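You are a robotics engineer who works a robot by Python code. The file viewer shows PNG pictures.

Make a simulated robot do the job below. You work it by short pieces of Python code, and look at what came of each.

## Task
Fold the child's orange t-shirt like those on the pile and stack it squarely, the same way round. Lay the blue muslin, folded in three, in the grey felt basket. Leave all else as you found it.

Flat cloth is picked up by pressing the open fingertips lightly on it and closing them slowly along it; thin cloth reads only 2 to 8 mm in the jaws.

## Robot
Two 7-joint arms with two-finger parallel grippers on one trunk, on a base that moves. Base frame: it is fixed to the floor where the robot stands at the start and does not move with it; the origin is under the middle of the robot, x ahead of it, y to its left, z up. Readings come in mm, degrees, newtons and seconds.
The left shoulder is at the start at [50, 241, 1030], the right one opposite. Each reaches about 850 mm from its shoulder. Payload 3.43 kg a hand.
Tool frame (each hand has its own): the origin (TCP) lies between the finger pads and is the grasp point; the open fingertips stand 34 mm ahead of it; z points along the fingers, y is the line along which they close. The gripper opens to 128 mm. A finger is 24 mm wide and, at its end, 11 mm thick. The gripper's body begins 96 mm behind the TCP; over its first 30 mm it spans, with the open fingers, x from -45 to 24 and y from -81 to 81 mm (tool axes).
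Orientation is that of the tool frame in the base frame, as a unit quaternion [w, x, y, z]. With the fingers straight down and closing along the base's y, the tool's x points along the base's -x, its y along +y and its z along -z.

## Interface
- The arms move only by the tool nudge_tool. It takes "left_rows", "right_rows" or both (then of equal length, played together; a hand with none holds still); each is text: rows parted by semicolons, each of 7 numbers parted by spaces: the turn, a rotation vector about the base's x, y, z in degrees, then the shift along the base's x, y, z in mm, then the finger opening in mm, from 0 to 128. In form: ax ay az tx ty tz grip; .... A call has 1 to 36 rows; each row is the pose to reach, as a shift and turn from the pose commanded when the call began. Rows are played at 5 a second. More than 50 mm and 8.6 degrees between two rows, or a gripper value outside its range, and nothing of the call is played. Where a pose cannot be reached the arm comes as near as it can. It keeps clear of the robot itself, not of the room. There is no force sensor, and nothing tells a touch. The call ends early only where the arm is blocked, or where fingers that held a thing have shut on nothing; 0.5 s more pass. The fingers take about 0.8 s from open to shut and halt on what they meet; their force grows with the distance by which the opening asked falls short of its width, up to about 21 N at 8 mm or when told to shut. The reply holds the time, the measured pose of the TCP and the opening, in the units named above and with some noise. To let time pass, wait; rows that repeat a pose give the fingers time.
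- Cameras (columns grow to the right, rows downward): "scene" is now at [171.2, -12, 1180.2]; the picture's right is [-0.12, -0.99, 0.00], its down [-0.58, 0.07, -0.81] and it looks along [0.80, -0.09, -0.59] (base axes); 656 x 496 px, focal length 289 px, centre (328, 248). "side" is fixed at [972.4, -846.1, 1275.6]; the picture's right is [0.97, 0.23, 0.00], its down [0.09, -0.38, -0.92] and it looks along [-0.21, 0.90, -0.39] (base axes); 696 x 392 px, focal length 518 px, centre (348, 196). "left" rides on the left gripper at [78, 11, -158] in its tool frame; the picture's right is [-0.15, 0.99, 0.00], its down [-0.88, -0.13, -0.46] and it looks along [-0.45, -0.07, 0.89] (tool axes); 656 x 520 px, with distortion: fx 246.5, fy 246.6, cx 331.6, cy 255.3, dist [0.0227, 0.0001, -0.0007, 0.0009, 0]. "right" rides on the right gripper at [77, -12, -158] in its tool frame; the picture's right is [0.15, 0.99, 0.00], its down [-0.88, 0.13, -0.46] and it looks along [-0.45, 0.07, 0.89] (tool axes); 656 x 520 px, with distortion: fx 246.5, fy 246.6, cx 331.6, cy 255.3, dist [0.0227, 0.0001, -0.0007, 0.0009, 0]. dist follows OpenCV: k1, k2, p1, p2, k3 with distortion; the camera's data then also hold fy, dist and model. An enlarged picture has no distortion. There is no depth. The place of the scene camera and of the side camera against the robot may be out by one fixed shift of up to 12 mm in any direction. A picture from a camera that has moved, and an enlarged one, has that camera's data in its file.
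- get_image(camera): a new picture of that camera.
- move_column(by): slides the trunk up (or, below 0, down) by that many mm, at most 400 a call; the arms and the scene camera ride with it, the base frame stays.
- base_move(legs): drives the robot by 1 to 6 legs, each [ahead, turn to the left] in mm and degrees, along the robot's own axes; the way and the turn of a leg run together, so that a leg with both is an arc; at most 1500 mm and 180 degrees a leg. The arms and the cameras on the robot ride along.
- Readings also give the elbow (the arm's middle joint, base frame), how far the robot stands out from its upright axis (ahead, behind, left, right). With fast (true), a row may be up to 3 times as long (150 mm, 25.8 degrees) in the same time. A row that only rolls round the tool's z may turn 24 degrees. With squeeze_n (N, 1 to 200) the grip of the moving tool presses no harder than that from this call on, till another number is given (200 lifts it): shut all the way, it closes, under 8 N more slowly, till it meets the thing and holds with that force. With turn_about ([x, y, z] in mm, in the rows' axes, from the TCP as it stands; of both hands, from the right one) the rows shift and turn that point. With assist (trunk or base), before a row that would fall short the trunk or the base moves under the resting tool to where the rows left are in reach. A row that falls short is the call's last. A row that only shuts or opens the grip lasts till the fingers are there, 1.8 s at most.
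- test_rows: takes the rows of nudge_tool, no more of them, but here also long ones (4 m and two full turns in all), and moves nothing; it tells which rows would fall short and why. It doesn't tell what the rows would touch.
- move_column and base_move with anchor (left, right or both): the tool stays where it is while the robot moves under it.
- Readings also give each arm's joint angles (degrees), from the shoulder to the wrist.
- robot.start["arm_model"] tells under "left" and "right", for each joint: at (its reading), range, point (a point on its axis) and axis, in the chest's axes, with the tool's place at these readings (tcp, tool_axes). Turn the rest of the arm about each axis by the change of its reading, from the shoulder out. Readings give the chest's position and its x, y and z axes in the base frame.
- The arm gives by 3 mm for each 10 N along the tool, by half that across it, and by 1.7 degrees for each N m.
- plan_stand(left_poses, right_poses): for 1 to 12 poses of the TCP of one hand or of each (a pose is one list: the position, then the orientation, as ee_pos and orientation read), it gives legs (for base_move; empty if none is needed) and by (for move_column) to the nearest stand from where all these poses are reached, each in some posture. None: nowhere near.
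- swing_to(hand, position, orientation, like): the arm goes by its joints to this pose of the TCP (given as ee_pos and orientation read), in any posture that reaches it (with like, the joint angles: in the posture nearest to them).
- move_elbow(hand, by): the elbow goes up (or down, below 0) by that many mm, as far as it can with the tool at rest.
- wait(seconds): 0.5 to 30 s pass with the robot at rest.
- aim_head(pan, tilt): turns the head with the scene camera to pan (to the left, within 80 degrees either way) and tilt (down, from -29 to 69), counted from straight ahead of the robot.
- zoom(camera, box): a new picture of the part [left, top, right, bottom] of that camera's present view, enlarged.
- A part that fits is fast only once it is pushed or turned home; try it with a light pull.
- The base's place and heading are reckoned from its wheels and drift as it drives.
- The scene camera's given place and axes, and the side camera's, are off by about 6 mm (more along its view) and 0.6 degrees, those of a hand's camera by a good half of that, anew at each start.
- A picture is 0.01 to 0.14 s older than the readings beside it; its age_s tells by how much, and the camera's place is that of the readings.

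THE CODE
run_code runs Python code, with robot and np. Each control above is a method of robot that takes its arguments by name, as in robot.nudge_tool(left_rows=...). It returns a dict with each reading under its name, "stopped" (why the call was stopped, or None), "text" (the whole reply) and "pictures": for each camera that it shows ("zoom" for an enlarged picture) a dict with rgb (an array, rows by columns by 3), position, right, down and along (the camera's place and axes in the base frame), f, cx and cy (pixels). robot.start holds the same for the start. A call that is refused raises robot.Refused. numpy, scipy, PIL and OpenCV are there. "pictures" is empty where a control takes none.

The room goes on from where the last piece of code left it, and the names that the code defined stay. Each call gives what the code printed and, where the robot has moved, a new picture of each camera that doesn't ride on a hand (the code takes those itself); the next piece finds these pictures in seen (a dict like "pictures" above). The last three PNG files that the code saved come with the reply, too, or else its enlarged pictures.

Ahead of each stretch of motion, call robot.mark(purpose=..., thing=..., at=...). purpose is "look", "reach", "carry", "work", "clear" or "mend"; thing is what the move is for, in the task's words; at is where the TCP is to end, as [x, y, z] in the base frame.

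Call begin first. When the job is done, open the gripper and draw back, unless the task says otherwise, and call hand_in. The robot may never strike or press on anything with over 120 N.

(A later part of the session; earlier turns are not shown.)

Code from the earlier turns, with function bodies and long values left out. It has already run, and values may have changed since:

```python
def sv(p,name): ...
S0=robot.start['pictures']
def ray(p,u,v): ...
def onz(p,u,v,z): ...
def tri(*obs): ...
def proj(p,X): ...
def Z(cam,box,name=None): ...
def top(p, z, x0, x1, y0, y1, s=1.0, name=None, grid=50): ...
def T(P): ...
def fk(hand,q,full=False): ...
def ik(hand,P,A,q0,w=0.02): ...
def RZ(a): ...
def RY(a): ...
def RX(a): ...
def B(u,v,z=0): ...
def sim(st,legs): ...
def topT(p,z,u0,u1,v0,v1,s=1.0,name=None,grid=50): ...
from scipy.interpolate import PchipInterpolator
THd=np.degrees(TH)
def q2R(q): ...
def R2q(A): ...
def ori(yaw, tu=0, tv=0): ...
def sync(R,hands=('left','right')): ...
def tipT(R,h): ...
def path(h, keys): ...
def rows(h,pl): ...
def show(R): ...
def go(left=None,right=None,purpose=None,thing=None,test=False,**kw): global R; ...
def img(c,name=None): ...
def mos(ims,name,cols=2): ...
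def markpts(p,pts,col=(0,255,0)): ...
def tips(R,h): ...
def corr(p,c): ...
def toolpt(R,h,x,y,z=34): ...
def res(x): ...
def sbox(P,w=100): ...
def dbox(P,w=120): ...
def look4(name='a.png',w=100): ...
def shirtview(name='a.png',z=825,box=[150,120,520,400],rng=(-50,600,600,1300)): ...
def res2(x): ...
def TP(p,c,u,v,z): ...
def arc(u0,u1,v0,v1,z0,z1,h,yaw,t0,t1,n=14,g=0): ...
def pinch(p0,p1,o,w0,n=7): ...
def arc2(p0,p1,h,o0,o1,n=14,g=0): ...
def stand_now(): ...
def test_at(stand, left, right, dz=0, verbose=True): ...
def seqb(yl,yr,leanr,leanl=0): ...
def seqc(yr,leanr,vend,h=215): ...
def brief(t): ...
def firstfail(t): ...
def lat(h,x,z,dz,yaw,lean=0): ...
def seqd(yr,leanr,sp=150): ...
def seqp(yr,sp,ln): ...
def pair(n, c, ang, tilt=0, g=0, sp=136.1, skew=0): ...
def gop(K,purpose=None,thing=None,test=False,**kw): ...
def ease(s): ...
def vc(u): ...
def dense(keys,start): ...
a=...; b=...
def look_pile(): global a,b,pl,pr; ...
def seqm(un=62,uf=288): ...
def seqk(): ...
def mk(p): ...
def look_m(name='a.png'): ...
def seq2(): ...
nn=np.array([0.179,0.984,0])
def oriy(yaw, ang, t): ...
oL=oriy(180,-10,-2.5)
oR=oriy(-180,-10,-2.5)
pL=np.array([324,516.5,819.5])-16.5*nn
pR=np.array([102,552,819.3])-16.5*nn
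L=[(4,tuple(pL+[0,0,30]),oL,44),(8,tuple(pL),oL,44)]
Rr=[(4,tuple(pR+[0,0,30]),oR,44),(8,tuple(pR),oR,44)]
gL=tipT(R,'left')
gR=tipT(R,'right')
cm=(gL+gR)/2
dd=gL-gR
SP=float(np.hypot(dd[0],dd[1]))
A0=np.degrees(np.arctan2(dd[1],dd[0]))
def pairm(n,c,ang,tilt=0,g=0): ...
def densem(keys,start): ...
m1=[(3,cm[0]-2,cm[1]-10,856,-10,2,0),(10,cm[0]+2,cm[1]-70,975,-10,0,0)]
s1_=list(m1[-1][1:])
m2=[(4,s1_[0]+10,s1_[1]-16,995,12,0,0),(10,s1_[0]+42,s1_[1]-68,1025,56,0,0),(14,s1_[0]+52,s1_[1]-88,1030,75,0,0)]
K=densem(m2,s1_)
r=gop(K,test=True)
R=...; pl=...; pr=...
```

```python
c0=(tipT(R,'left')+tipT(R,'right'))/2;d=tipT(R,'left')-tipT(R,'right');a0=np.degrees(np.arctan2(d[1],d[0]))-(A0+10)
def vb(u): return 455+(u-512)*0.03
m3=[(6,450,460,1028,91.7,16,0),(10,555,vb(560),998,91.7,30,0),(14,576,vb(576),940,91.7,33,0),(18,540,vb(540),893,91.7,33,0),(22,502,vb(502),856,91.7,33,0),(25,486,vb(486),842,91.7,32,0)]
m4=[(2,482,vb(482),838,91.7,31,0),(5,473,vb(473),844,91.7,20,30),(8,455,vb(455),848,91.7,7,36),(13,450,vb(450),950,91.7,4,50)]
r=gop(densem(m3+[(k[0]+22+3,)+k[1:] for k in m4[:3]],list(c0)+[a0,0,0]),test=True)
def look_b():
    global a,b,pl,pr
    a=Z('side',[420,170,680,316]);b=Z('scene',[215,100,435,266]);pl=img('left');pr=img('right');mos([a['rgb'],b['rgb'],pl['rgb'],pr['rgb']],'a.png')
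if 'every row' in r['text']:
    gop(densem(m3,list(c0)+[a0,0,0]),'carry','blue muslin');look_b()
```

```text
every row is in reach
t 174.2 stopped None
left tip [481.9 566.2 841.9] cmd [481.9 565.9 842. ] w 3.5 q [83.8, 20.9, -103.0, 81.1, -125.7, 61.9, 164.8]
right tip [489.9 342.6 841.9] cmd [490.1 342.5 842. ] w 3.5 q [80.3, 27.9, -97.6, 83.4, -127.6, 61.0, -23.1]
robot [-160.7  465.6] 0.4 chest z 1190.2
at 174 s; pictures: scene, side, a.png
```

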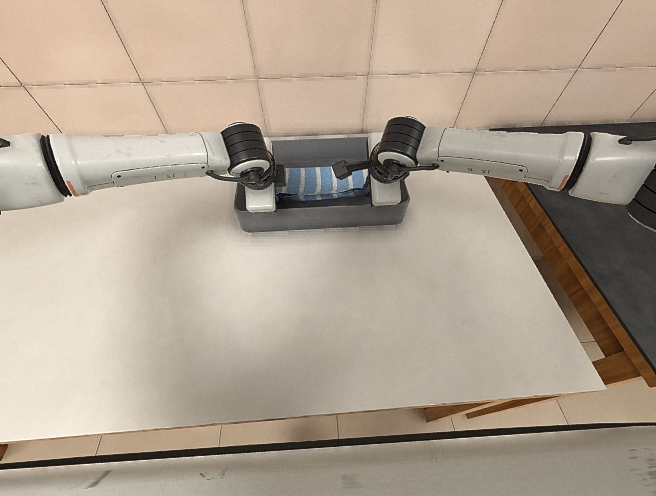

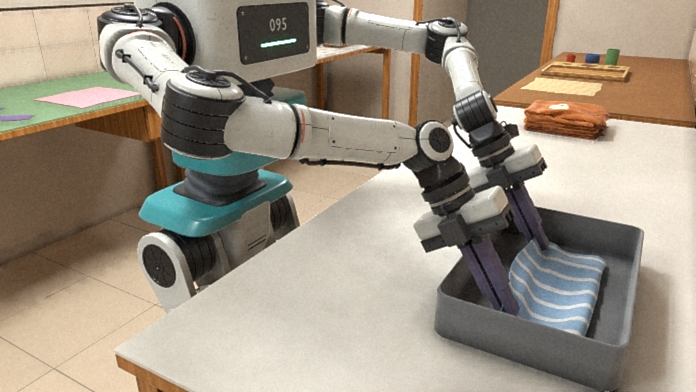

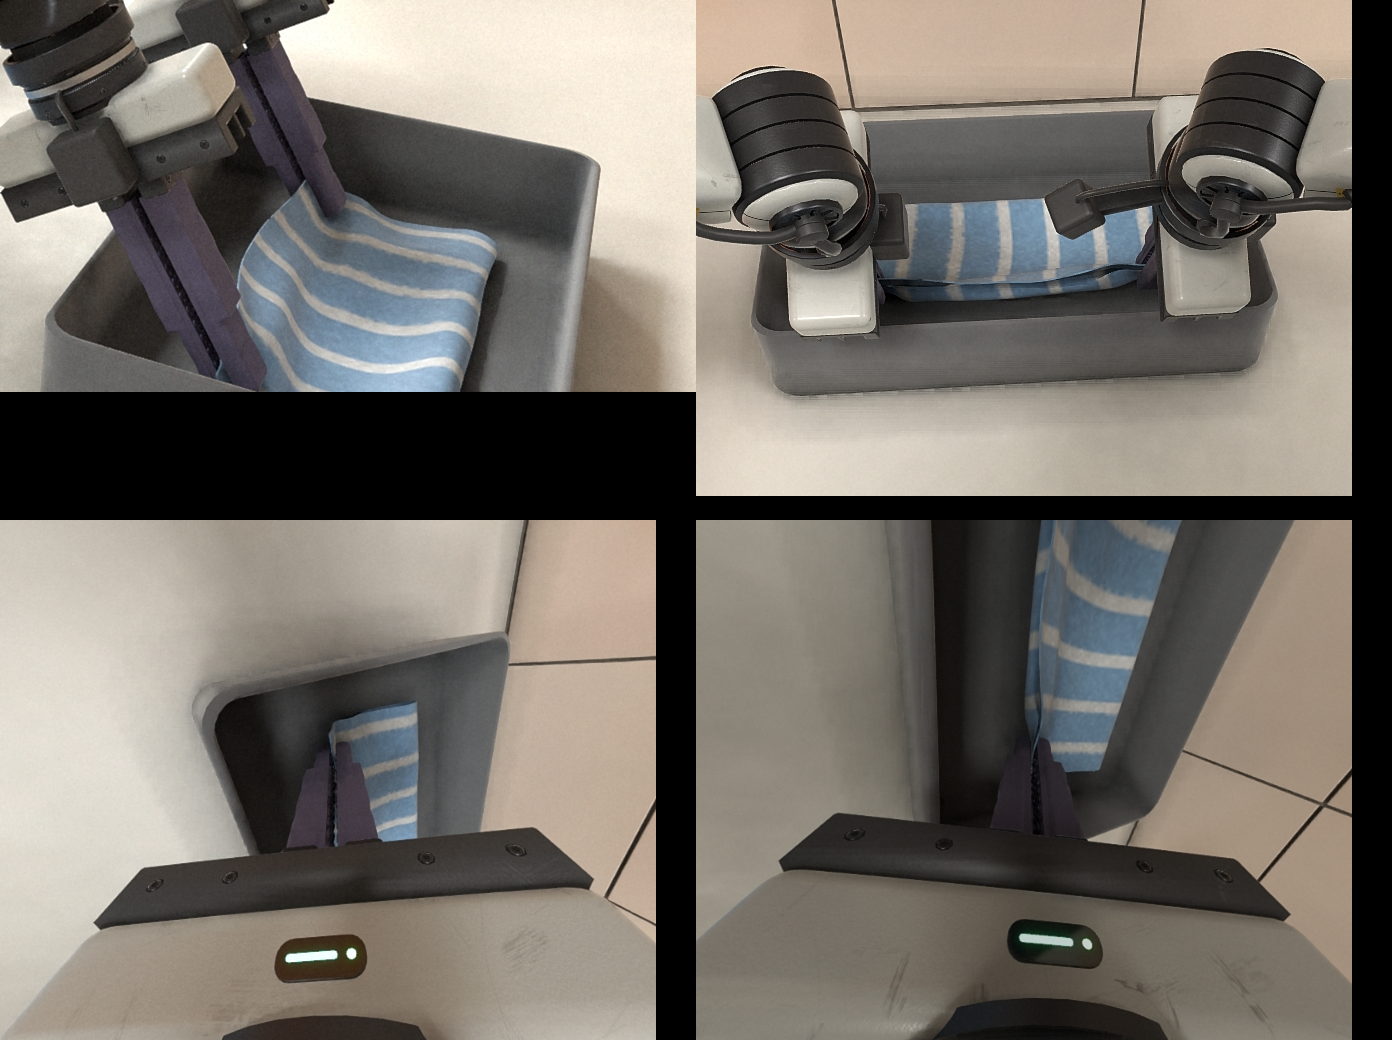

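```python
K=densem(m4,list(m3[-1][1:]));r=gop(K,test=True)
if 'every row' in r['text']:
    gop(K,'clear','blue muslin')
    a=Z('side',[420,185,690,337]);b=Z('scene',[215,100,435,266]);pl=img('left');pr=img('right');mos([a['rgb'],b['rgb'],pl['rgb'],pr['rgb']],'a.png')
    a_=topT(corr(pl,'left'),832,380,640,260,660,1.6,None,25);b_=topT(corr(pr,'right'),832,380,640,260,660,1.6,None,25);mos([a_,b_],'b.png')
```

```text
every row is in reach
t 177.4 stopped None
left tip [446.  564.2 950.7] cmd [445.9 564.8 950. ] w 49.9 q [94.0, 11.5, -91.7, 55.2, -89.2, 88.4, 134.9]
right tip [453.9 341.5 950. ] cmd [454.1 341.4 950. ] w 49.6 q [92.1, 16.7, -88.1, 57.0, -92.2, 90.0, -51.0]
robot [-160.8  465.7] 0.4 chest z 1190.4
at 177 s; pictures: scene, side, a.png, b.png
```

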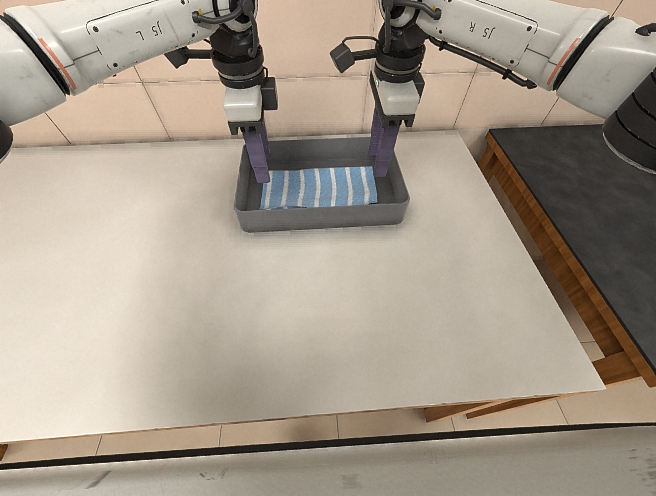

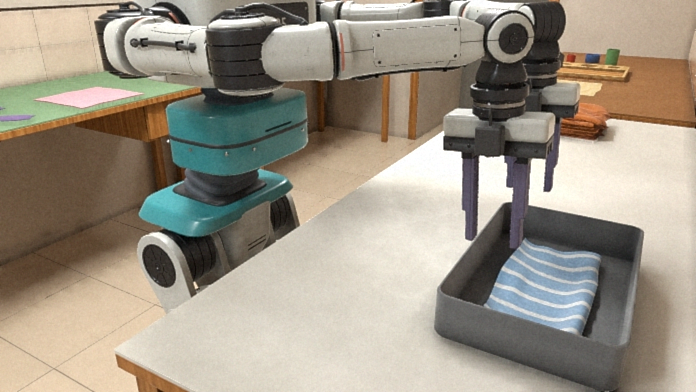

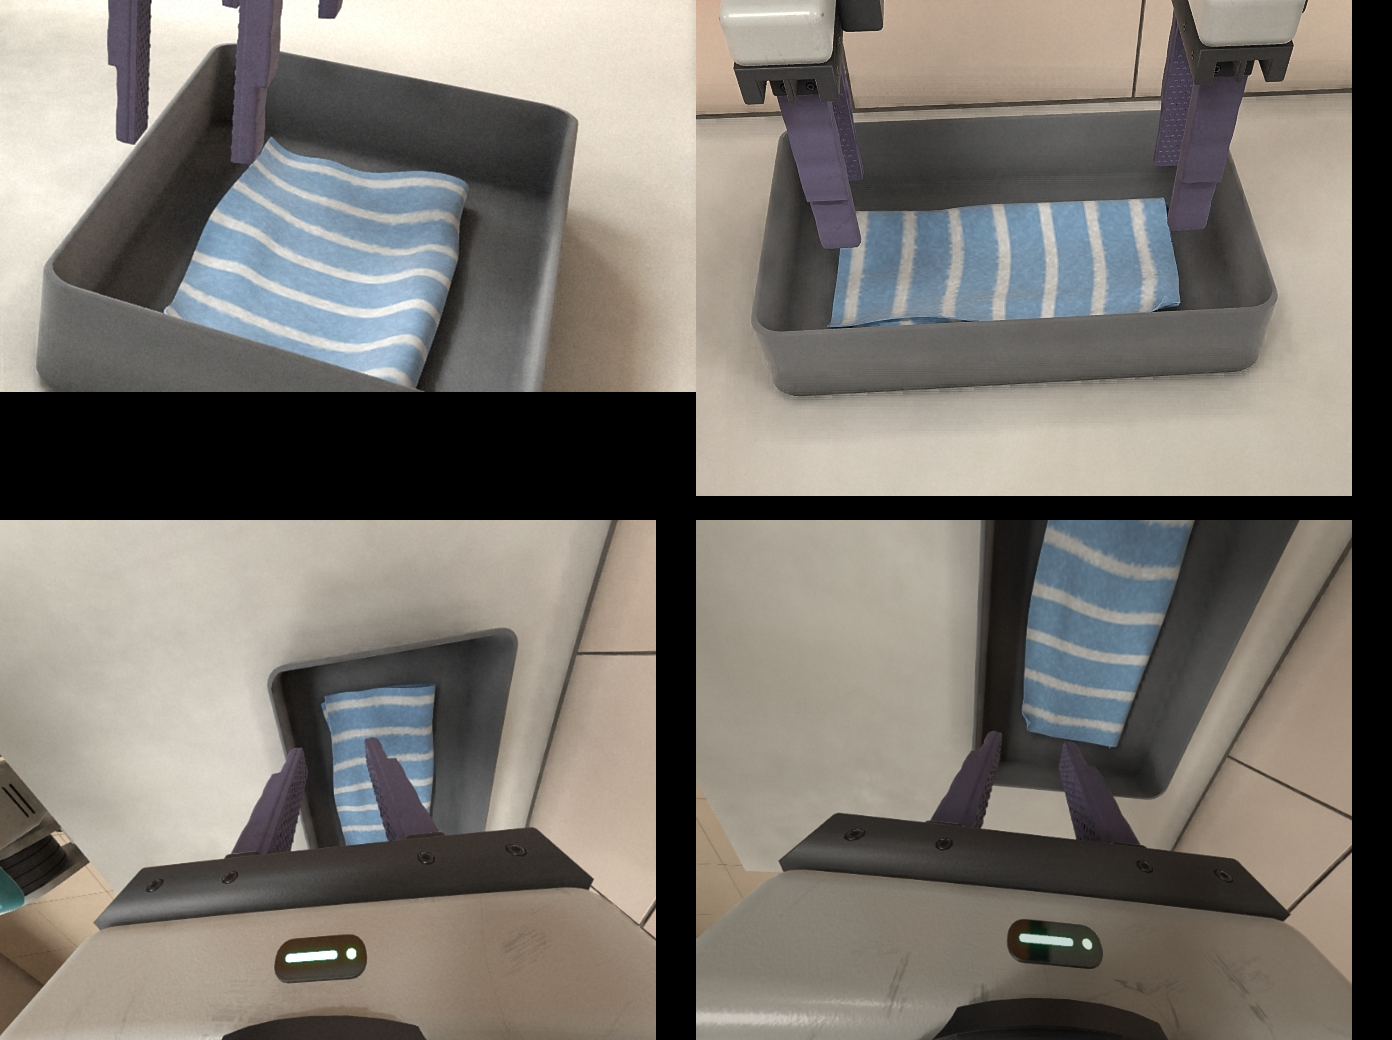

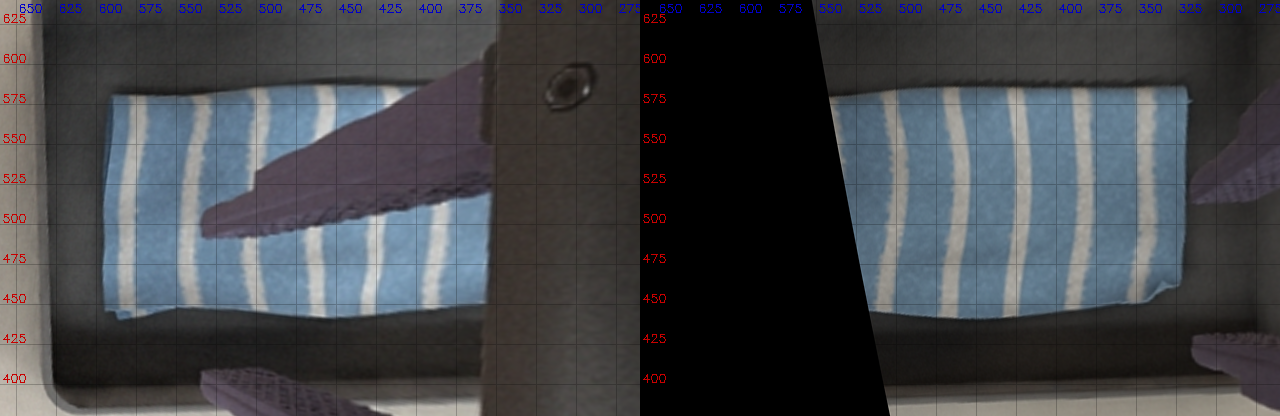

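```python
L=[(10,(215,640,1030),ori(255),128)];Rr=[(10,(215,290,1030),ori(-90),128)]
r=go(L,Rr,test=True)
if 'every row' in r['text']:
    go(L,Rr,'clear','blue muslin')
a=Z('side',[510,88,625,153]);b=Z('side',[420,195,690,392]);c=Z('scene',[225,115,425,250]);mos([a['rgb'],b['rgb'],c['rgb'],S0['side']['rgb']],'a.png')
```

```text
every row is in reach
t 179.8 stopped None
left tip [ 215.2  639.7 1030.2] cmd [ 215.  640. 1030.] w 127.7 q [103.7, 45.3, -84.2, 117.2, -74.3, 99.0, 148.0]
right tip [ 215.2  289.3 1030.1] cmd [ 215.  290. 1030.] w 128.0 q [101.0, 47.7, -80.7, 118.9, -75.4, 101.2, -16.1]
robot [-160.8  465.7] 0.4 chest z 1190.0
at 180 s; pictures: scene, side, a.png
```

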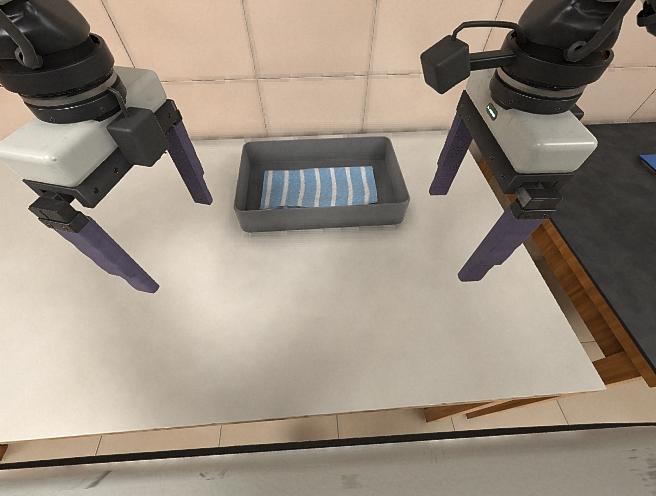

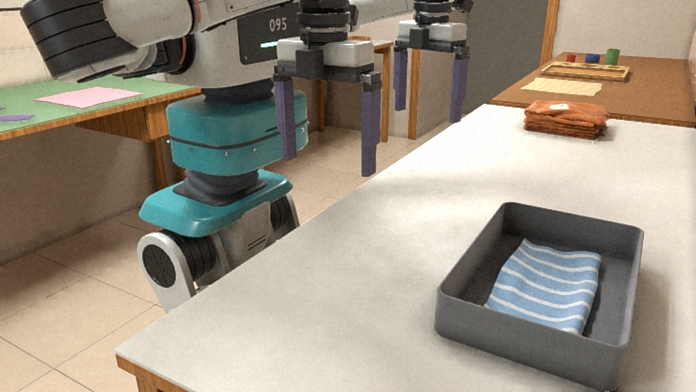

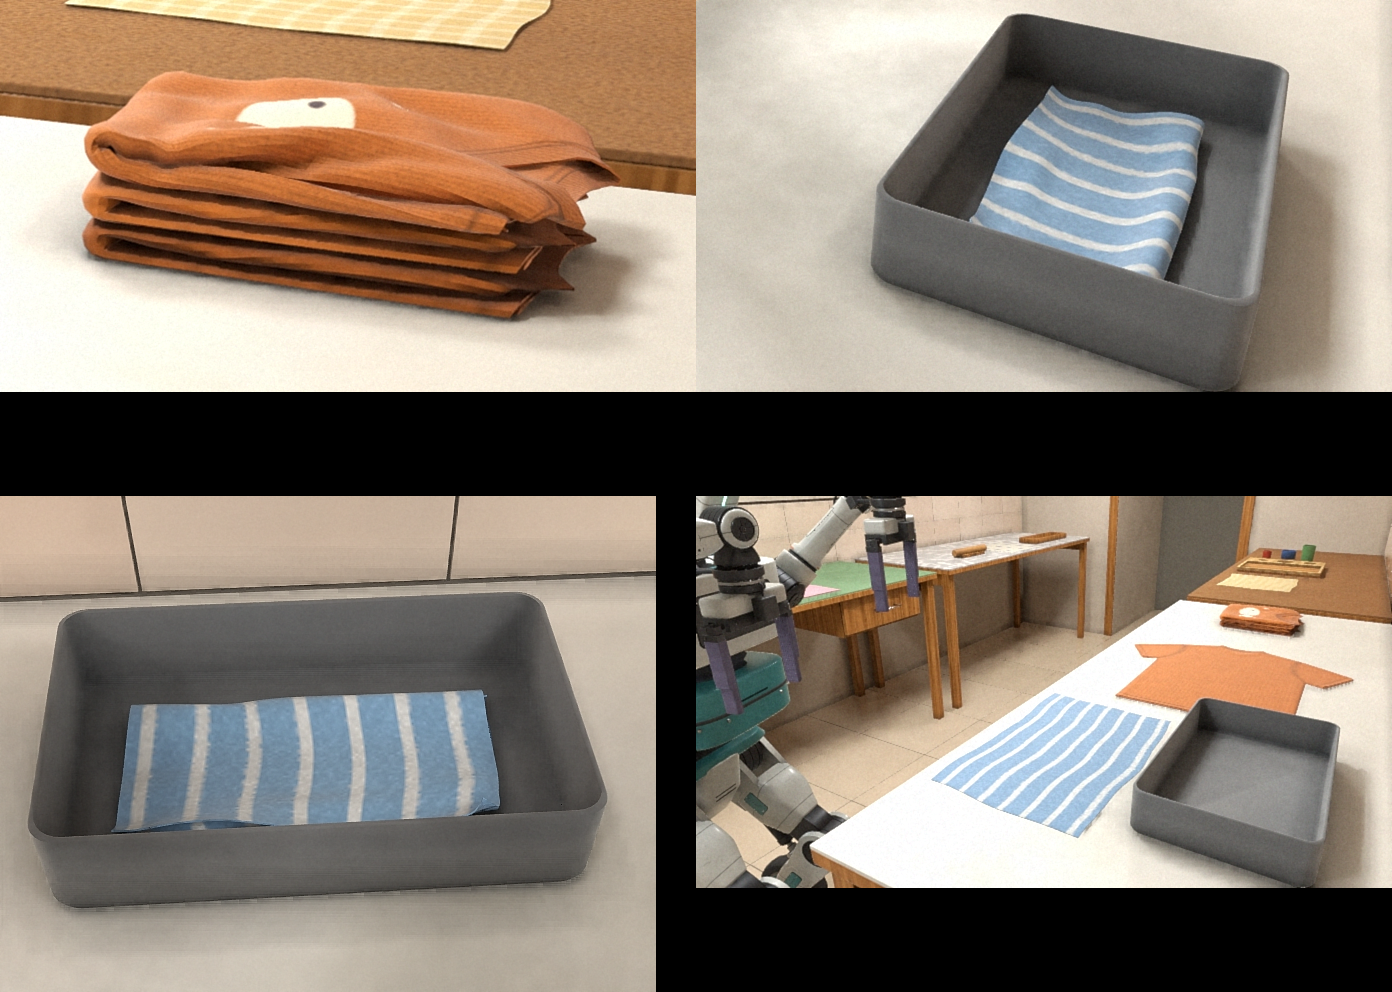

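Request:
hand_in()

```text
Handed in.
```

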